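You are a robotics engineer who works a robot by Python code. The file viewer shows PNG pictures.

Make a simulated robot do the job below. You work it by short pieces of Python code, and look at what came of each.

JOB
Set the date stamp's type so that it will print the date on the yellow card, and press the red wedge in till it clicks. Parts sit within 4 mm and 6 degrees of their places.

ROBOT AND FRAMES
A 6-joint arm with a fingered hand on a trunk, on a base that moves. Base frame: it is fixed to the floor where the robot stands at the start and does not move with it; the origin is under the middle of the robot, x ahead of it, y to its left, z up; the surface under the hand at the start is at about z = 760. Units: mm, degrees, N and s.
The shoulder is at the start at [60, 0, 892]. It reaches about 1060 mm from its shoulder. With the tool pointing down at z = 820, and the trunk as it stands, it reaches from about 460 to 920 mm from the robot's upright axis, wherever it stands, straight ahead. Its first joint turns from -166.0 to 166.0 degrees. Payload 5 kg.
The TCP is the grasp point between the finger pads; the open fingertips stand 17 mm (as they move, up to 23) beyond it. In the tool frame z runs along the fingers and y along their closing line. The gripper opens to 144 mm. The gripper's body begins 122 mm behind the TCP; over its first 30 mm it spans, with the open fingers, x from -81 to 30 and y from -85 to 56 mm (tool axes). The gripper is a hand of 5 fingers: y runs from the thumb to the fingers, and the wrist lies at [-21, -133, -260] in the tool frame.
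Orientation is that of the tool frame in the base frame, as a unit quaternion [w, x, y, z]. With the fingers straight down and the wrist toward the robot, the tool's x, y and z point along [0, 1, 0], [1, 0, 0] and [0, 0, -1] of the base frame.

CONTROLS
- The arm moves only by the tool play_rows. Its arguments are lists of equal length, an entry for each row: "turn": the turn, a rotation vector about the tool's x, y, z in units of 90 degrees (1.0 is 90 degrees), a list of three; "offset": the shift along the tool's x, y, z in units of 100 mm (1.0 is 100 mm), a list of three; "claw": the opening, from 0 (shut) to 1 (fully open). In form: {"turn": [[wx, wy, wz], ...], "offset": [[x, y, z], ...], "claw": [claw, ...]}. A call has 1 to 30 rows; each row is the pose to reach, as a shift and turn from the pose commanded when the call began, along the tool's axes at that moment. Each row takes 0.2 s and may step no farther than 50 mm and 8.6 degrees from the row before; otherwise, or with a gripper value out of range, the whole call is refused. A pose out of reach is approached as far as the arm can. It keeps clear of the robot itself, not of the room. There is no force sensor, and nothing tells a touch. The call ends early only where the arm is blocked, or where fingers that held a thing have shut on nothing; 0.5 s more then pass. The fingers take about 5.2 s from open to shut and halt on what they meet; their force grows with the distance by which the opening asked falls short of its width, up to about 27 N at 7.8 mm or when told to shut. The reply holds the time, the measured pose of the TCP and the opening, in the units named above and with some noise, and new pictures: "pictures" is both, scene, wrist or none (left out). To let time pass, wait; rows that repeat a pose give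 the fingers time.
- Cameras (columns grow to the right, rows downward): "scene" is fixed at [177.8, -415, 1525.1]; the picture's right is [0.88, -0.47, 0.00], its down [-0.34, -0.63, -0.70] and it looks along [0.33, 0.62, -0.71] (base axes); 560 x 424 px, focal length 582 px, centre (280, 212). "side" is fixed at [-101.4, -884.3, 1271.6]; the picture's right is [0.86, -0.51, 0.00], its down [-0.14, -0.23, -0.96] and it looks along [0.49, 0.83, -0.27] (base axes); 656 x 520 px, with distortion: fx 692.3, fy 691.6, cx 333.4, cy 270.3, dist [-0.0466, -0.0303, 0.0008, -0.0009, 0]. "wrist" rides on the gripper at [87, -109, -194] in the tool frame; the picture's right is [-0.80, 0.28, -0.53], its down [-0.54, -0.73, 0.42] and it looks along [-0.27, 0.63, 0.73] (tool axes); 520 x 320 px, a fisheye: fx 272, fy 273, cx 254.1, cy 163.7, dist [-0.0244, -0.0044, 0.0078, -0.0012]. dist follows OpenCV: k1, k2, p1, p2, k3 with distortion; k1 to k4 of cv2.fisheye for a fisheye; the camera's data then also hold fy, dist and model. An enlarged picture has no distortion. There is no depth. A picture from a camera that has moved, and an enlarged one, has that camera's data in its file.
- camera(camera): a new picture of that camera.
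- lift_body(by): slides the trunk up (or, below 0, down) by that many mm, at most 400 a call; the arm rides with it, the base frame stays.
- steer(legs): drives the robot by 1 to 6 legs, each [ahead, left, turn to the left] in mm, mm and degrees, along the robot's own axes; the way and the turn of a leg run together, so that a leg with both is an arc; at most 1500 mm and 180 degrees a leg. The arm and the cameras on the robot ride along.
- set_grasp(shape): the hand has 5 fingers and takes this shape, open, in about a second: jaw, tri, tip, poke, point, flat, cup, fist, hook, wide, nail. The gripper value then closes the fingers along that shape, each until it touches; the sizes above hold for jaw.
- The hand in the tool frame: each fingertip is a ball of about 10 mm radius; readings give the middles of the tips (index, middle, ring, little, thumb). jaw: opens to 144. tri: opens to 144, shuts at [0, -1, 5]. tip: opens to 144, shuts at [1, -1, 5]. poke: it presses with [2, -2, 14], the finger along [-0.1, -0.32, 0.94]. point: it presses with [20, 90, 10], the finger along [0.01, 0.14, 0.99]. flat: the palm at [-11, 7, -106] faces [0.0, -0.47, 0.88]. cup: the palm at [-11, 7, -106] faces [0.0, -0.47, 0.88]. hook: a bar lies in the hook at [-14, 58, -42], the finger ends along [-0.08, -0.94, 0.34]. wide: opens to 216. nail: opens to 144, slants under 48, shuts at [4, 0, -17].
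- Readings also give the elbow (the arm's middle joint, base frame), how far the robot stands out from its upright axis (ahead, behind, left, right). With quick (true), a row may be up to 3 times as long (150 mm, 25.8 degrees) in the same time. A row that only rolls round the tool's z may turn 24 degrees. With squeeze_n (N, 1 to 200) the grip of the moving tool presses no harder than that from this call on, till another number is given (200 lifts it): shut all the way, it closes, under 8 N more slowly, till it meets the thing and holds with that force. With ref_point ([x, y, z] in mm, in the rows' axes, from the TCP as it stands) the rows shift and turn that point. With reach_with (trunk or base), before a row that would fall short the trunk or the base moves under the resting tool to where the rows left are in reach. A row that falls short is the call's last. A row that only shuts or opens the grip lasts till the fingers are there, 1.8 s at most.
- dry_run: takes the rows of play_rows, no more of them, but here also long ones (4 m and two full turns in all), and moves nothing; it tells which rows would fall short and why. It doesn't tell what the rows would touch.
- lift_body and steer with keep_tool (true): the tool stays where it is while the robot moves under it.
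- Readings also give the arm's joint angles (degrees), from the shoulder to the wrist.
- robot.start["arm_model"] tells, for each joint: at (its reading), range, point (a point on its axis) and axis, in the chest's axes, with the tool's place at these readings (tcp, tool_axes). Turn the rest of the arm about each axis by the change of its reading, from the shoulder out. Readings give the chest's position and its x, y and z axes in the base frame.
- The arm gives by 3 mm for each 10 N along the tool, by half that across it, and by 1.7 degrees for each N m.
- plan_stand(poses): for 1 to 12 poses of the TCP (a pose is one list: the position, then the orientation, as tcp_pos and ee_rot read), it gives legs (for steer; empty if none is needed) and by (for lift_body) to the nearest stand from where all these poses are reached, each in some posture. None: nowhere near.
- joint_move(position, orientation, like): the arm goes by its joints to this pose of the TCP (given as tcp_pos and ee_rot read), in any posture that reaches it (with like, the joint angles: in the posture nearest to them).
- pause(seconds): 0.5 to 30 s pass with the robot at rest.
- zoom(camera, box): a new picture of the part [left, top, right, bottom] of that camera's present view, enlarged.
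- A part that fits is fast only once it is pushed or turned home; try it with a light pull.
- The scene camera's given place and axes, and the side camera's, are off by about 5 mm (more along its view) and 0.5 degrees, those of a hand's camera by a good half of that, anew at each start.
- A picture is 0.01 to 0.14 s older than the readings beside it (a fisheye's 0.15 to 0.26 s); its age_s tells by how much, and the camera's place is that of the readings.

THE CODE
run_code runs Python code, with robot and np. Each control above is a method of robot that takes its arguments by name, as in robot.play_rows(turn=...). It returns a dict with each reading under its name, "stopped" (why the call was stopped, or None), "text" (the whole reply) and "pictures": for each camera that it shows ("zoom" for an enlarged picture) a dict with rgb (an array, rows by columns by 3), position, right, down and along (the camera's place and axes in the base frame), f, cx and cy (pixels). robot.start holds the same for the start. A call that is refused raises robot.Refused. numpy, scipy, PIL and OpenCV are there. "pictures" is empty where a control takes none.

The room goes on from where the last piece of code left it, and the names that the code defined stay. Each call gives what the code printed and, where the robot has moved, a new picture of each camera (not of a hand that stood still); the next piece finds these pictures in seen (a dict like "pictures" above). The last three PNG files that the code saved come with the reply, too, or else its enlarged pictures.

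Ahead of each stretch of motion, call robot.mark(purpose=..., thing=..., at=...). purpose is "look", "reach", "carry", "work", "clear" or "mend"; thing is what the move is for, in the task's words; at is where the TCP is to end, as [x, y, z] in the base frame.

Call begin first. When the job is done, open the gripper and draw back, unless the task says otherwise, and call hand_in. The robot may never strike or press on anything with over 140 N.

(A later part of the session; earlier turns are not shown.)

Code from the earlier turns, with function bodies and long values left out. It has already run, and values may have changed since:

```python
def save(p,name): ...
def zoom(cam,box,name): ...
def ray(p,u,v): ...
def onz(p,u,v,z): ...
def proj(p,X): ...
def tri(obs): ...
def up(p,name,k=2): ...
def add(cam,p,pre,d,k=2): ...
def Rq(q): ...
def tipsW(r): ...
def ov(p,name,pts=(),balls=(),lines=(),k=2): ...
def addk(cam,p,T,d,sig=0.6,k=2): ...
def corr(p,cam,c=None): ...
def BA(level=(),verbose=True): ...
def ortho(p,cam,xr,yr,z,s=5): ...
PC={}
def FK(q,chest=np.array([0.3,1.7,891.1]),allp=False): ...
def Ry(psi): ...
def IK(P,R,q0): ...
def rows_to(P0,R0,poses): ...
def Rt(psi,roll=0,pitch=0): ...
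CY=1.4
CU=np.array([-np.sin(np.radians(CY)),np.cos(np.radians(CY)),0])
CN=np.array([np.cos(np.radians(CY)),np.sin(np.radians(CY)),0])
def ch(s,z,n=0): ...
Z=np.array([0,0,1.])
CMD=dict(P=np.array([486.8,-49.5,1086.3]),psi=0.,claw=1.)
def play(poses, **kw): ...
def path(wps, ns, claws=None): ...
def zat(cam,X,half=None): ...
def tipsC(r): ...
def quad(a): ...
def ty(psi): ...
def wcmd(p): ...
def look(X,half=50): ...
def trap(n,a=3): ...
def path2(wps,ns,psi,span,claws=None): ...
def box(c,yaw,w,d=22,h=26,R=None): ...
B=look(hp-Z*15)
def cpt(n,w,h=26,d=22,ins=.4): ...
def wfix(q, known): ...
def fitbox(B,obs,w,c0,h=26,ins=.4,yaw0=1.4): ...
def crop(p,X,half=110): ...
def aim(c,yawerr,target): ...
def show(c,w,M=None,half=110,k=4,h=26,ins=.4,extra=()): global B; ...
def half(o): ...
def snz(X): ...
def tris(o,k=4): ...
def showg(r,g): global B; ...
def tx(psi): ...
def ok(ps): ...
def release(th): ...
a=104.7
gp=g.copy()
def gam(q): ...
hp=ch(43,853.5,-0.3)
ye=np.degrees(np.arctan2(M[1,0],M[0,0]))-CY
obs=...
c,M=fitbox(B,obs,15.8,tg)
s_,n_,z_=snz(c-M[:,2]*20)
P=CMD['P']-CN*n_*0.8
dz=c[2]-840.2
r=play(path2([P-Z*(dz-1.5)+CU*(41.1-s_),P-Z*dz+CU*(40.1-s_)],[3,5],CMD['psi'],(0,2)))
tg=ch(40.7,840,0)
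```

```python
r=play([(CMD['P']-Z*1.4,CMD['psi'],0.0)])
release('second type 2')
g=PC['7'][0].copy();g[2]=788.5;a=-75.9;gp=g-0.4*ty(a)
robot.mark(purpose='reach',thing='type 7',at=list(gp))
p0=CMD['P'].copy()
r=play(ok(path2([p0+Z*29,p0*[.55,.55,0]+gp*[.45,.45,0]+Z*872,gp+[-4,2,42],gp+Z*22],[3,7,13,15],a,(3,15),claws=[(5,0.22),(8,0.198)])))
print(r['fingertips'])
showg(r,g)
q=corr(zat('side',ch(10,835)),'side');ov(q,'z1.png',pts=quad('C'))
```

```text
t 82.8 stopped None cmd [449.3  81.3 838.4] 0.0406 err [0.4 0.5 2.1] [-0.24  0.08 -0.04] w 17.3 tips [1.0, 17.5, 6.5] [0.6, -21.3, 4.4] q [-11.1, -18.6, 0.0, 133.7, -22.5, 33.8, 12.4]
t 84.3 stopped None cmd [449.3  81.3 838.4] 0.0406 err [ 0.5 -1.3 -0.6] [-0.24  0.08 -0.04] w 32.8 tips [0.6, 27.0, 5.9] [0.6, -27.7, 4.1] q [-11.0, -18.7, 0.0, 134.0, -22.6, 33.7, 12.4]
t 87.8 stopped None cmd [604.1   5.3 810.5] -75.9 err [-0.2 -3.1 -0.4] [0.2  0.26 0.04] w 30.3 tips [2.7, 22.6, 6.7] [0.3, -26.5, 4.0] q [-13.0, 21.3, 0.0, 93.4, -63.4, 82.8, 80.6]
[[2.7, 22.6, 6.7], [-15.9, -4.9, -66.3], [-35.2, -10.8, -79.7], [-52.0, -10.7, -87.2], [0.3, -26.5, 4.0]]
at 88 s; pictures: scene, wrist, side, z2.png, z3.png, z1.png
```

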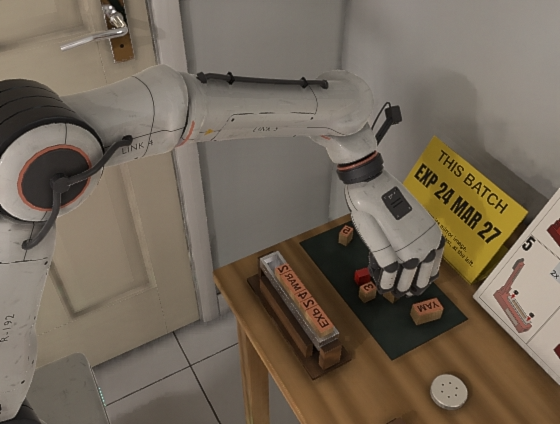

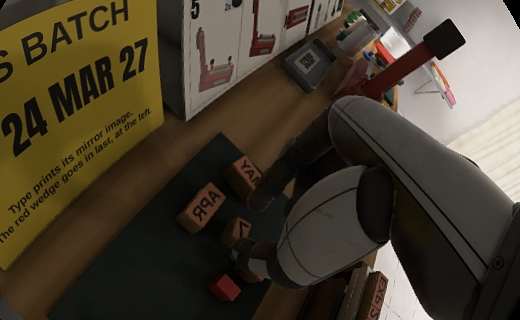

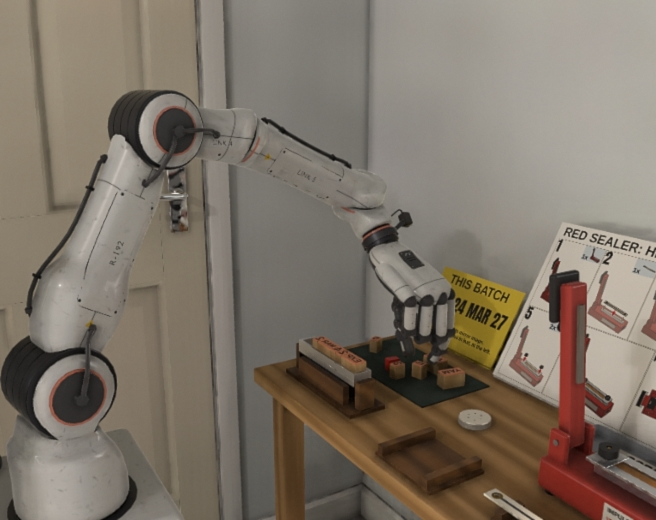

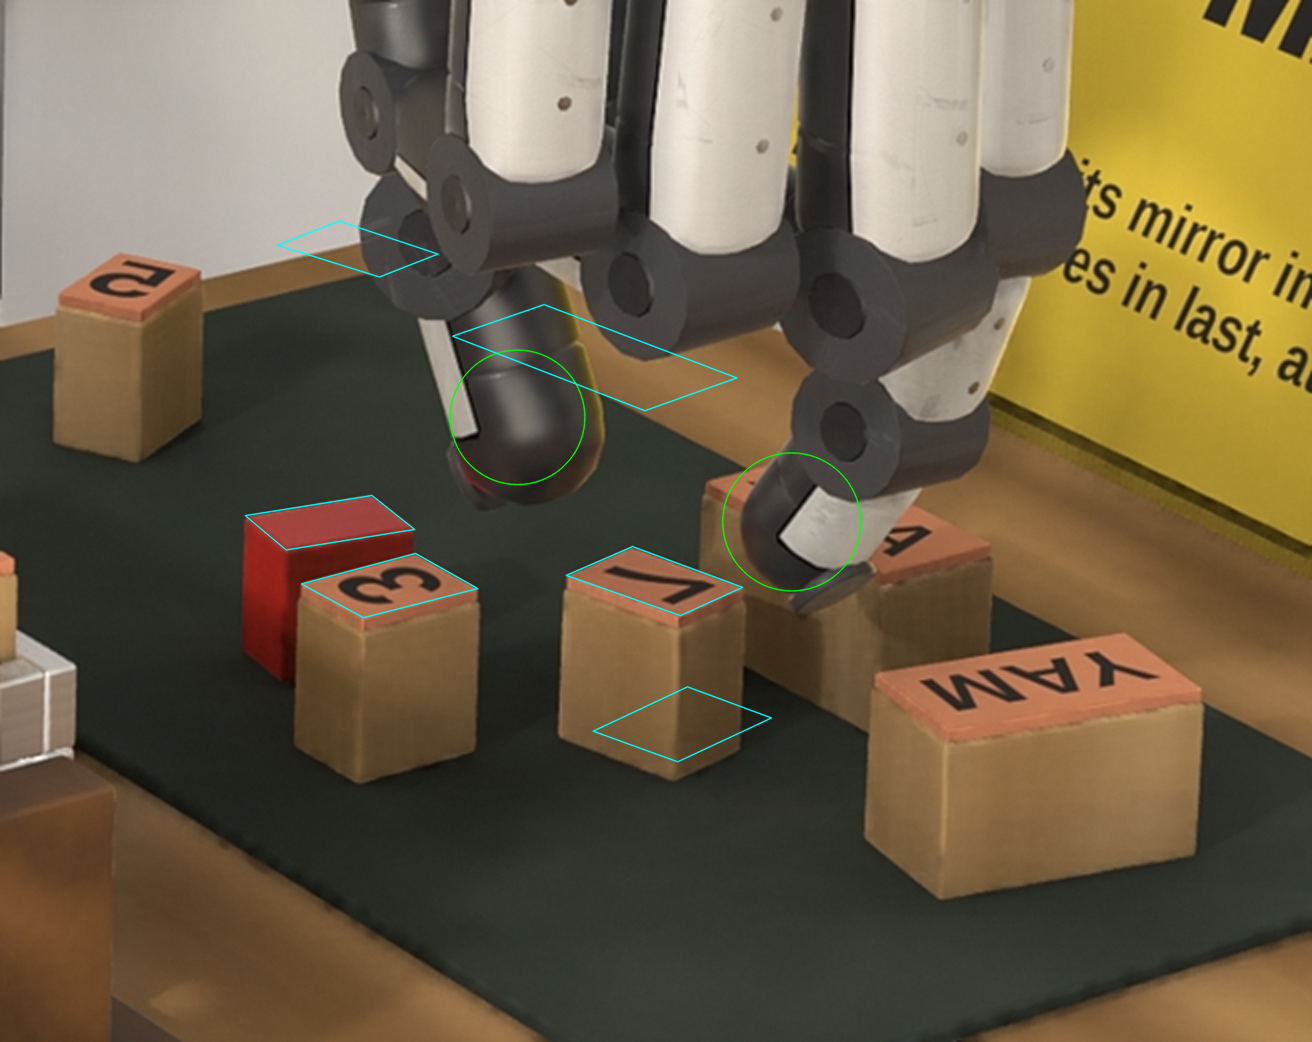

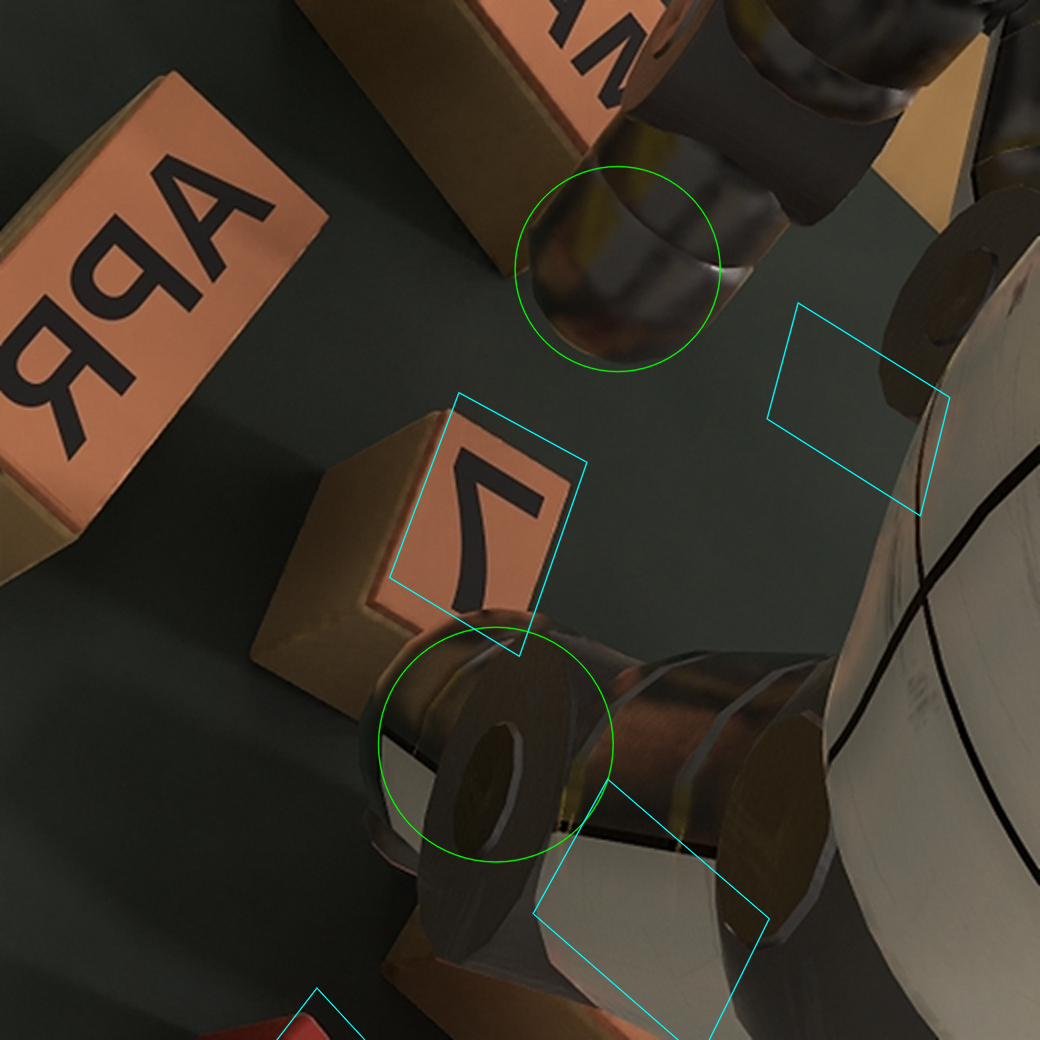

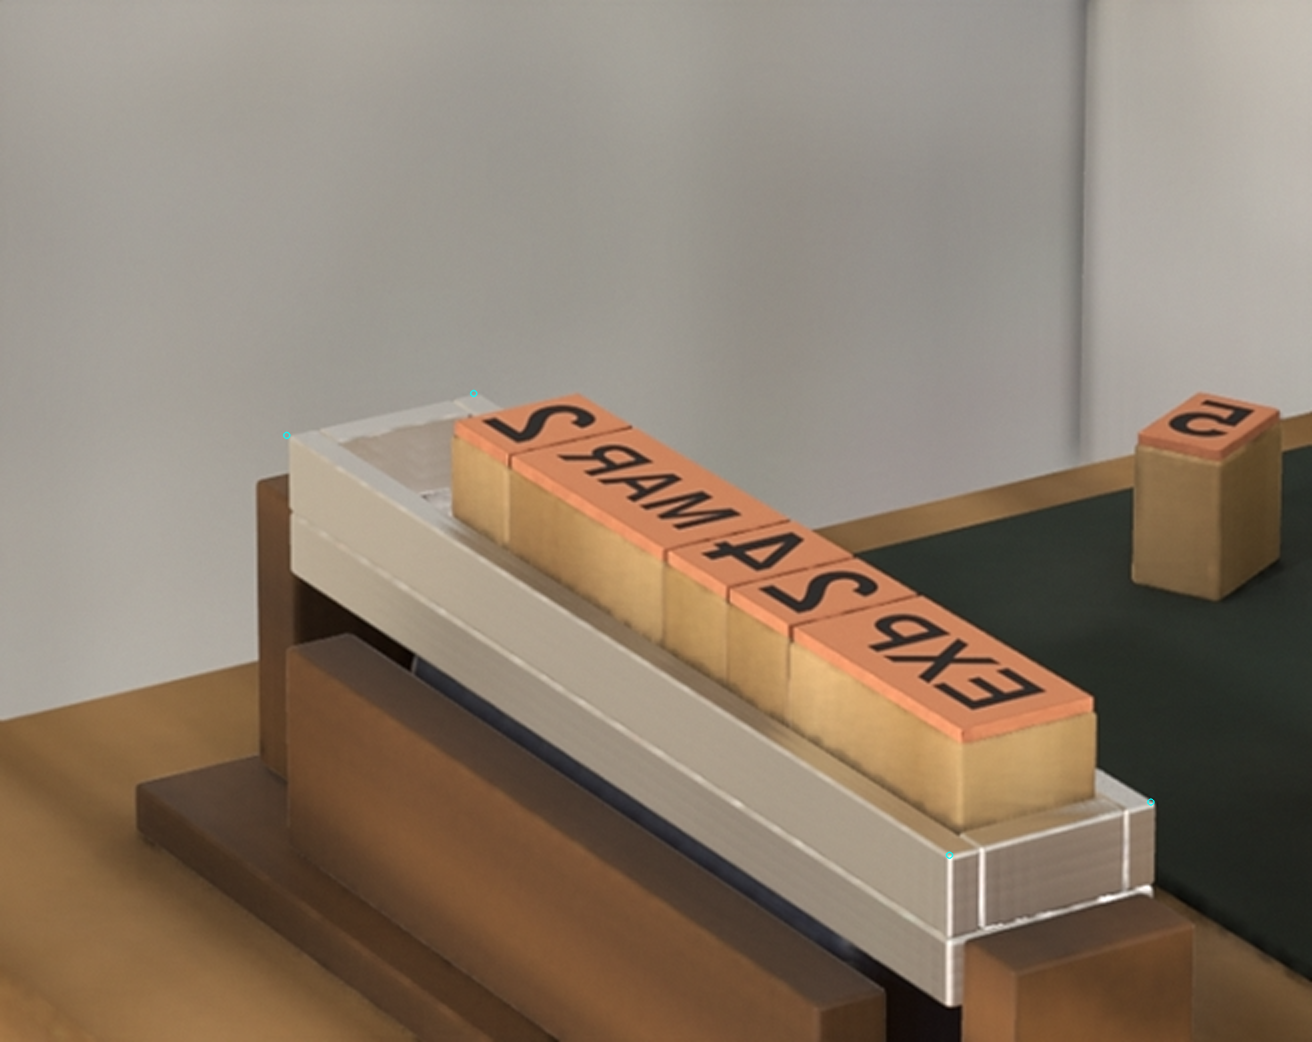

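```python
a=-78.6;gp=g-1.3*ty(a)-0.9*tx(a)
r=play(path2([gp+Z*17,gp],[1,4],a,(0,2)))
print(r['fingertips'])
assert r['fingertips'][0][0]<4.5
r=play([(gp,a,0.0)],squeeze_n=8)
print(r['fingertips'])
showg(r,g-Z*10)
```

```text
t 89.4 stopped None cmd [603.    6.  788.5] -78.6 err [ 0.2 -1.1  0.2] [ 0.01 -0.11  0.08] w 35.6 tips [9.1, 24.0, 5.3] [0.3, -26.5, 4.0] q [-13.5, 23.4, 0.0, 93.6, -63.8, 82.8, 85.0]
[[9.1, 24.0, 5.3], [-20.3, -5.8, -67.9], [-35.2, -10.8, -79.7], [-52.0, -10.7, -87.2], [0.3, -26.5, 4.0]]
Traceback (most recent call last):
  File "code50", line 4, in <module>
    assert r['fingertips'][0][0]<4.5
           ^^^^^^^^^^^^^^^^^^^^^^^^^
AssertionError
at 89 s; pictures: scene, wrist, side
```

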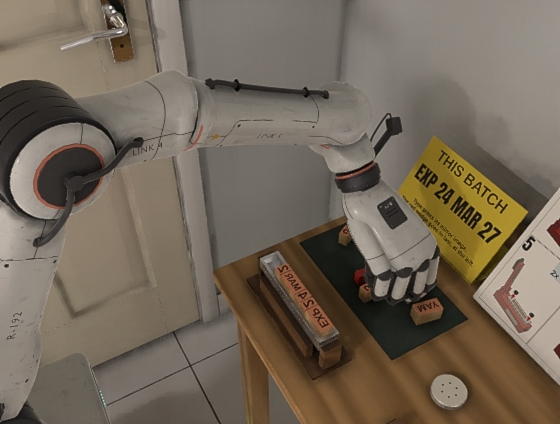

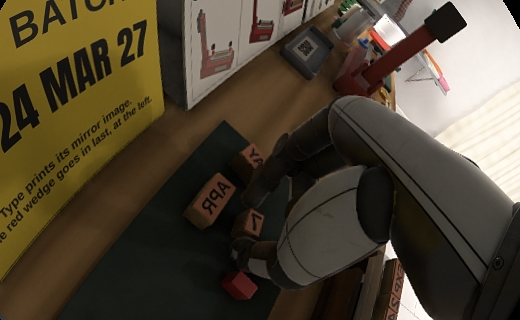

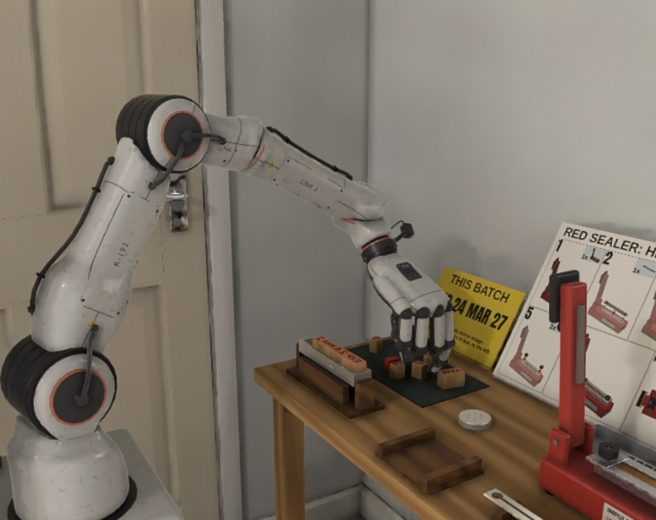

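```python
robot.mark(purpose='mend',thing='type 7',at=list(gp))
r=play([(gp,a,CMD['claw'])]*3,squeeze_n=200)
print(r['fingertips'])
showg(r,g-Z*10)
```

```text
t 90.1 stopped None cmd [603.    6.  788.5] -78.6 err [ 0.4 -1.1  0.1] [ 0.01 -0.11  0.08] w 35.6 tips [9.1, 24.0, 5.3] [0.3, -26.5, 4.0] q [-13.5, 23.4, 0.0, 93.6, -63.8, 82.8, 85.0]
[[9.1, 24.0, 5.3], [-20.3, -5.8, -67.9], [-35.2, -10.8, -79.7], [-52.0, -10.7, -87.2], [0.3, -26.5, 4.0]]
at 90 s; pictures: scene, wrist, side, z1.png, z2.png, z3.png
```

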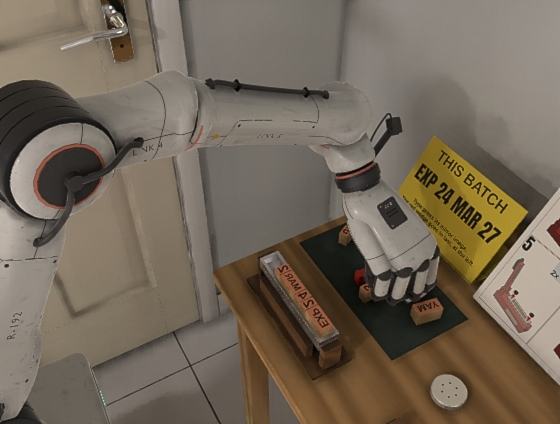

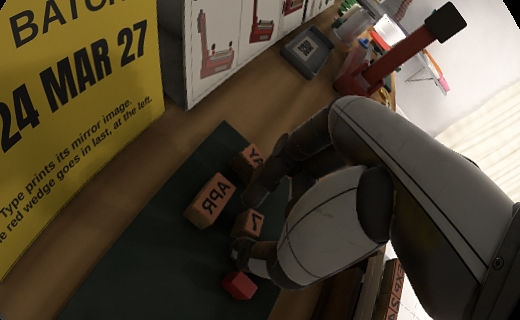

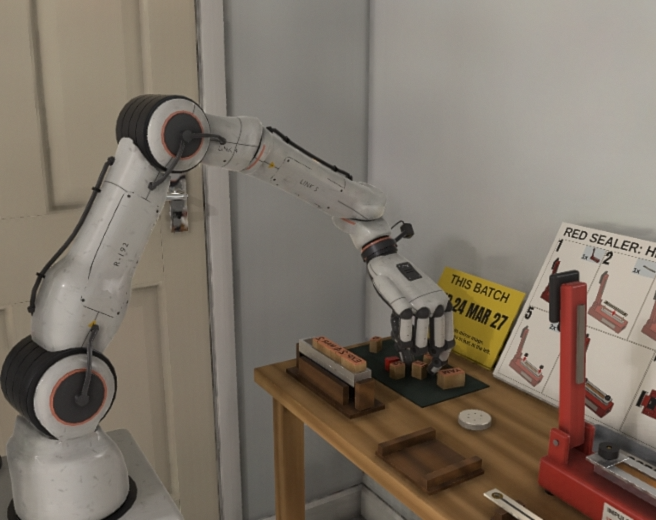

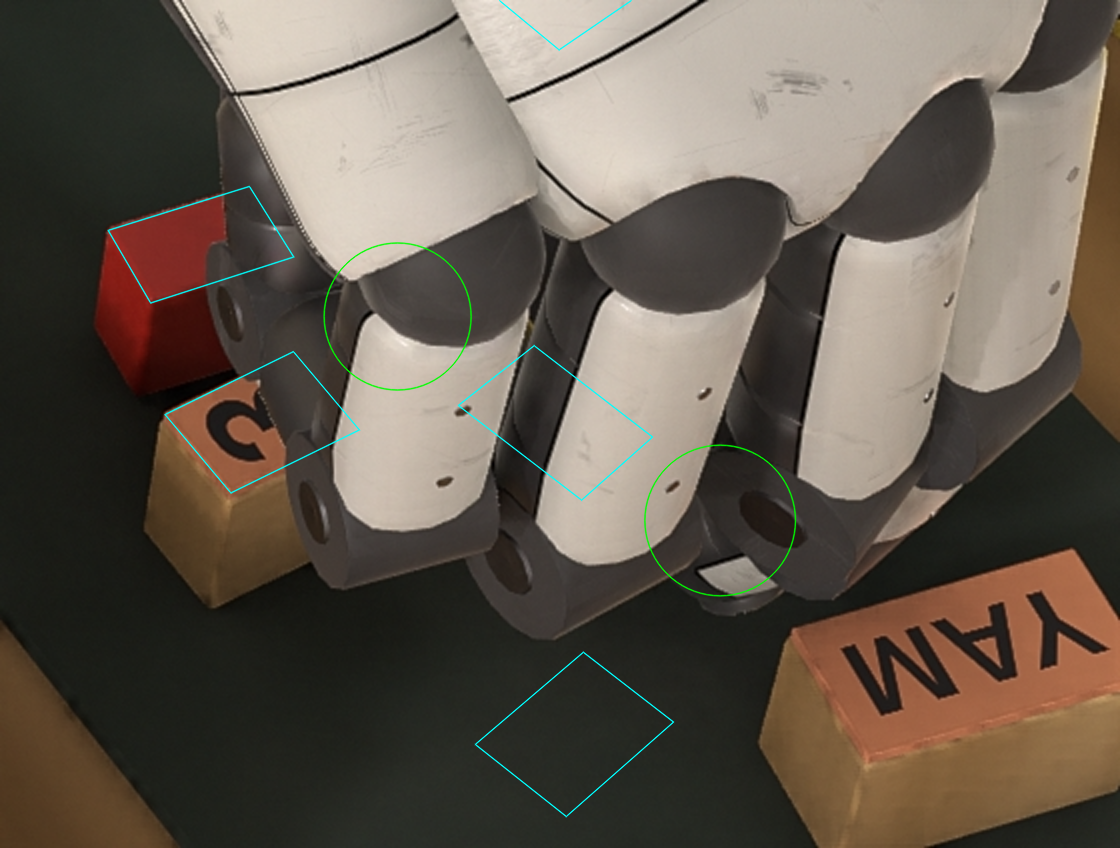

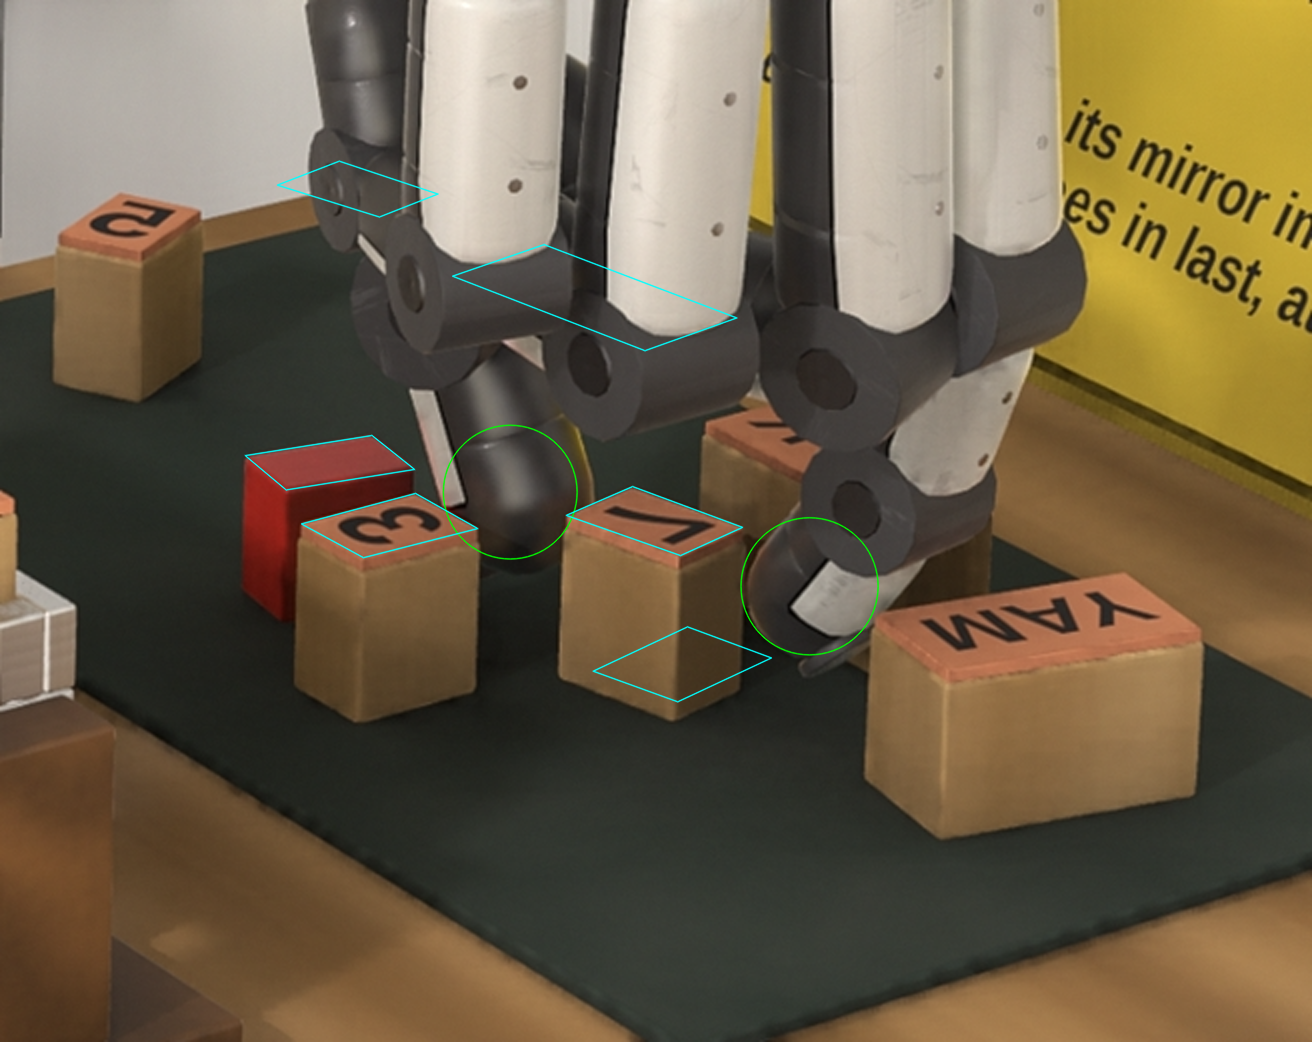

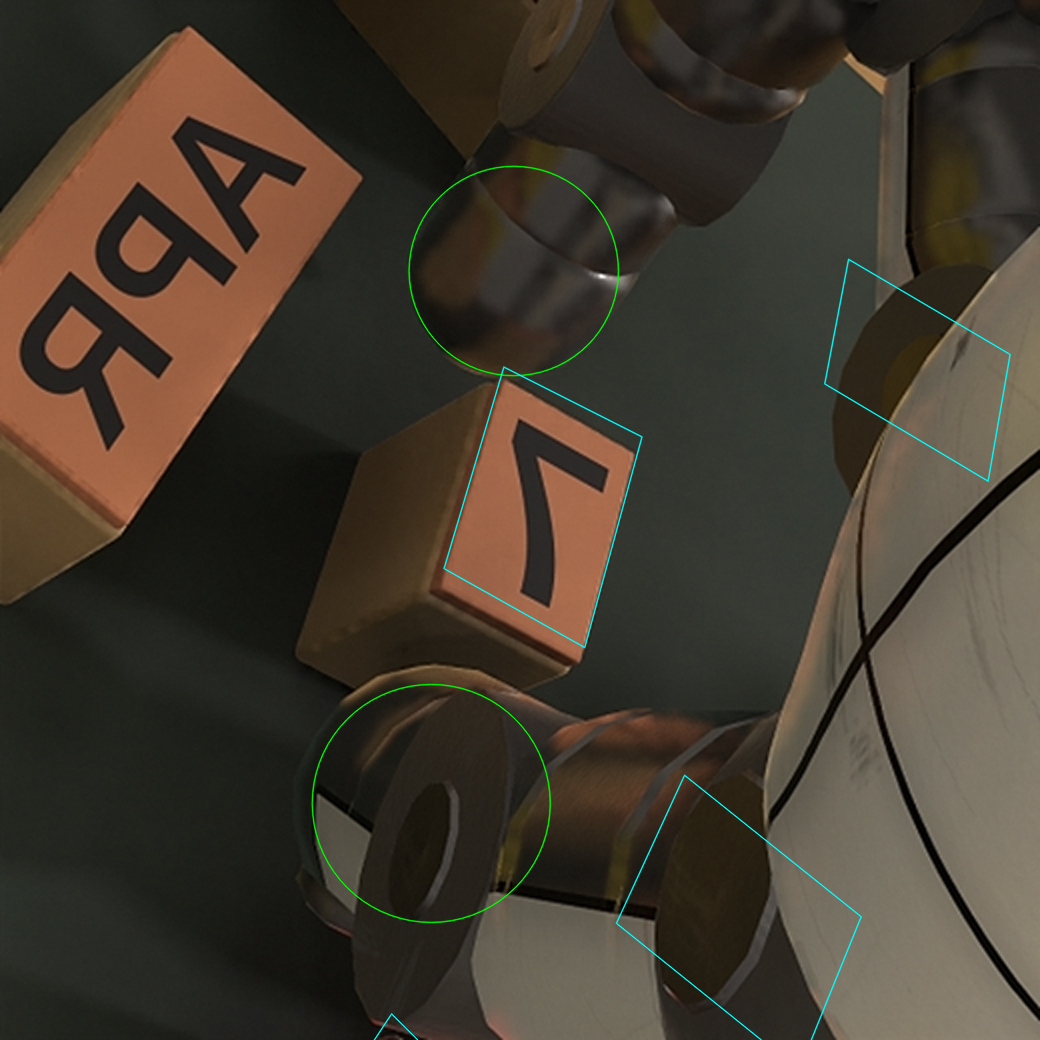

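```python
a=-75.9;gp=g-1.3*ty(a)
r=play(path2([CMD['P']+Z*24,gp+Z*36],[3,4],a,(2,4)))
r=robot.set_grasp(shape='tri');print(r['t'],r['fingertips'])
r=robot.set_grasp(shape='tip');print(r['t'],r['fingertips']);CMD['claw']=1.0
robot.mark(purpose='reach',thing='type 7',at=list(gp))
r=play(path2([gp+Z*30,gp+Z*22],[12,21],a,(0,1),claws=[(19,0.205)]))
print(r['fingertips'])
assert r['fingertips'][0][0]<3 and r['gripper_width']<33
r=play(path2([gp],[4],a,(0,1)))
assert r['fingertips'][0][0]<3
r=play([(gp,a,0.0)],squeeze_n=8)
print(r['fingertips'])
showg(r,g-Z*10)
```

```text
t 93.5 stopped None cmd [603.9   6.1 824.5] -75.9 err [-0.4 -2.8  2.1] [-0.23 -0.03  0.15] w 35.6 tips [9.1, 24.0, 5.3] [0.3, -26.5, 4.0] q [-13.4, 20.4, 0.0, 92.5, -64.1, 84.7, 79.3]
94.4 [[18.8, 80.1, 5.1], [-20.4, 75.9, 5.8], [-36.3, -9.7, -77.7], [-52.0, -10.7, -87.2], [1.5, -78.0, 4.0]]
95.3 [[1.2, 81.0, 3.9], [-14.4, -4.9, -63.6], [-36.3, -9.7, -77.7], [-52.0, -10.7, -87.2], [0.1, -83.3, 2.9]]
t 103.8 stopped None cmd [603.9   6.1 810.5] -75.9 err [ 0.6 -0.   0.3] [-0.23 -0.03  0.04] w 29.6 tips [-0.4, 24.4, 6.1] [-0.6, -26.0, 4.4] q [-13.6, 21.4, 0.0, 93.2, -63.9, 83.3, 81.1]
[[-0.4, 24.4, 6.1], [-13.1, -4.9, -66.6], [-36.3, -9.7, -77.7], [-52.6, -12.3, -88.3], [-0.6, -26.0, 4.4]]
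t 105.1 stopped None cmd [603.9   6.1 788.5] -75.9 err [ 0.5 -1.7 -0.4] [-0.11 -0.01  0.15] w 31.5 tips [3.3, 24.1, 6.4] [-0.6, -26.0, 4.4] q [-13.5, 22.5, 0.0, 94.9, -63.6, 80.6, 83.9]
Traceback (most recent call last):
  File "code52", line 10, in <module>
    assert r['fingertips'][0][0]<3
           ^^^^^^^^^^^^^^^^^^^^^^^
AssertionError
at 105 s; pictures: scene, wrist, side
```

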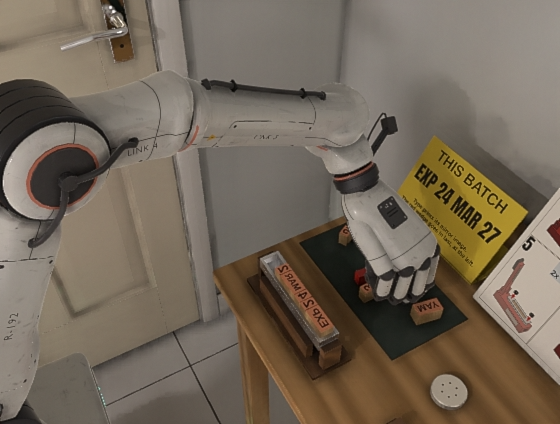

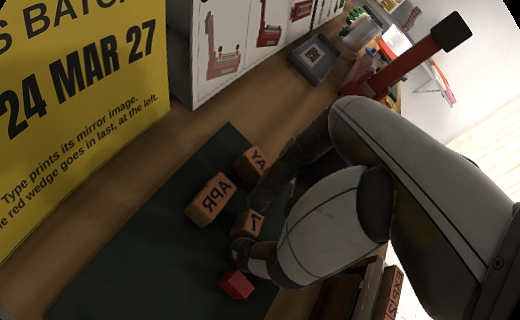

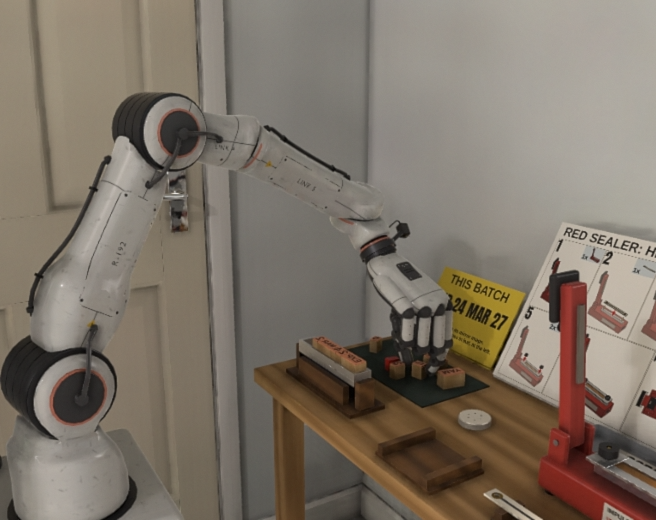

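```python
print(r['text'])
showg(r,g-Z*10)
```

```text
t: 105.1
tcp_pos: [604.4, 4.4, 788.1]
ee_rot: [0.001, 0.992, 0.124, 0.0]
gripper_width: 31.5
shape: tip
fingertips: [[3.3, 24.1, 6.4], [-15.6, -4.5, -66.4], [-36.3, -9.7, -77.7], [-52.6, -12.3, -88.3], [-0.6, -26.0, 4.4]]
joint angles: [-13.5, 22.5, 0.0, 94.9, -63.6, 80.6, 83.9]
elbow: [176.0, 42.5, 1203.0]
joints allow a turn about the tool's z of: [90.0, -60.0]
trunk travel left (down, up): [-301.0, 289.0]
robot x, y, heading: [-49.8, 1.4, -0.3]
stands out: [725.0, 319.0, 319.0, 319.0]
chest position: [-48.8, 0.4, 891.8]
chest axes: [[1.0, 0.0, -0.0012], [0.0, 1.0, -0.0007], [0.0012, 0.0007, 1.0]]
at 105 s; pictures: z1.png, z2.png, z3.png
```

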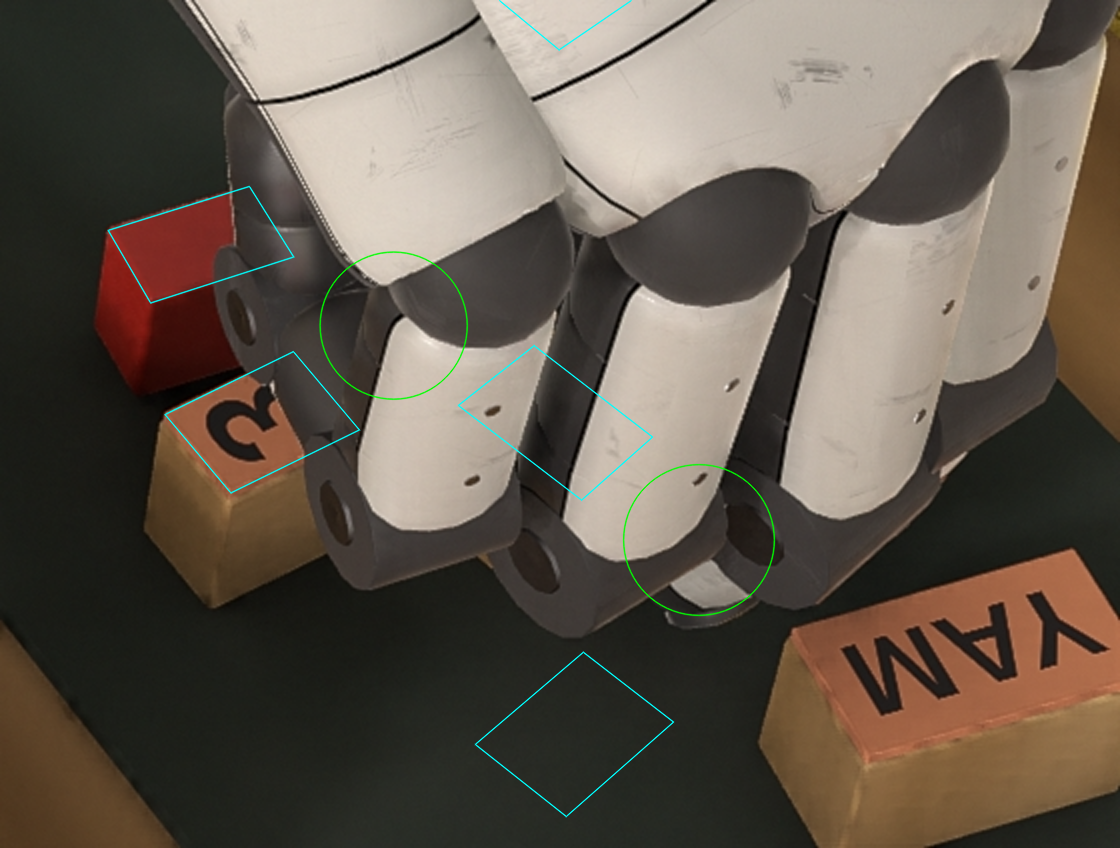

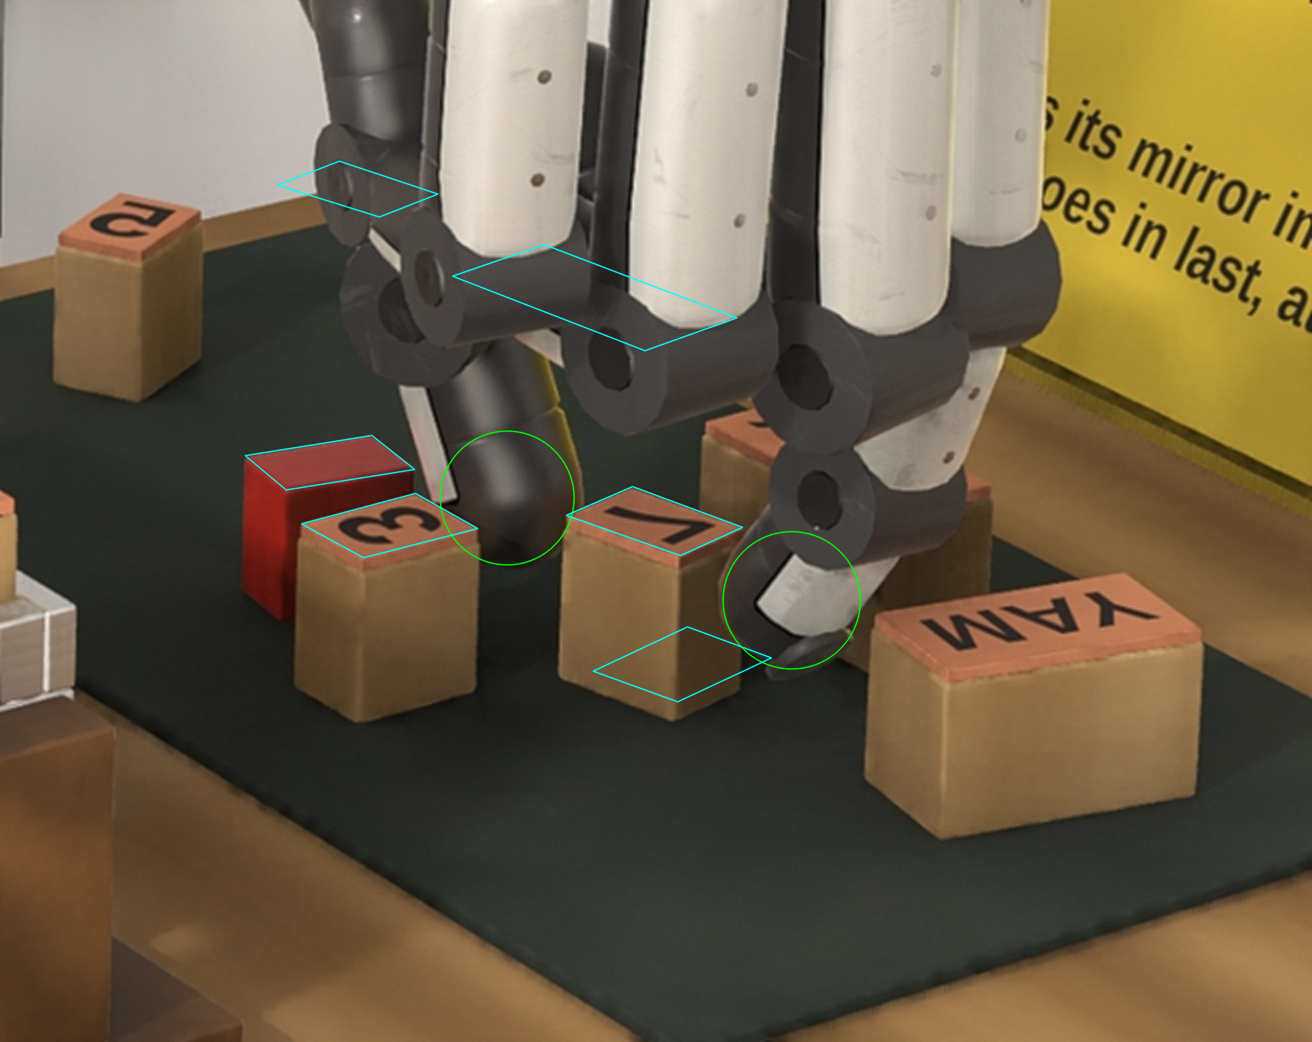

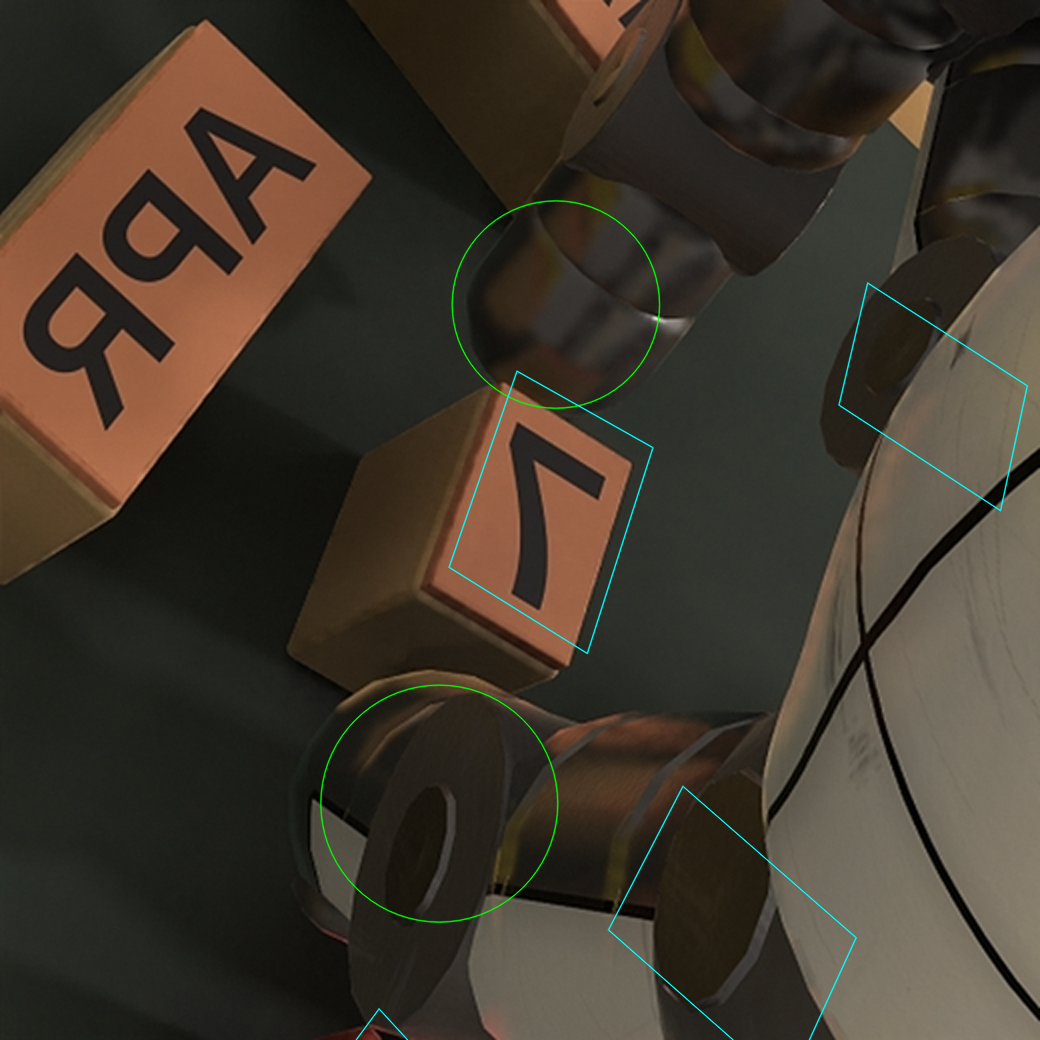

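```python
a=-79.0;gp=CMD['P']-1.1*tx(-75.9)
r=play([(gp,a,0.0)]*4,squeeze_n=8)
print(r['fingertips'])
showg(r,g-Z*10)
```

```text
t 106.4 stopped None cmd [602.8   5.9 788.5] -79.0 err [ 1.1 -1.5 -0.3] [-0.24  0.09  0.02] w 26.0 tips [2.9, 20.7, 4.8] [0.4, -16.9, 2.8] q [-13.6, 23.5, 0.0, 93.3, -63.9, 83.4, 84.8]
[[2.9, 20.7, 4.8], [-13.6, -6.1, -71.3], [-36.0, -10.0, -82.9], [-50.8, -11.5, -92.8], [0.4, -16.9, 2.8]]
at 106 s; pictures: scene, wrist, side, z1.png, z2.png, z3.png
```

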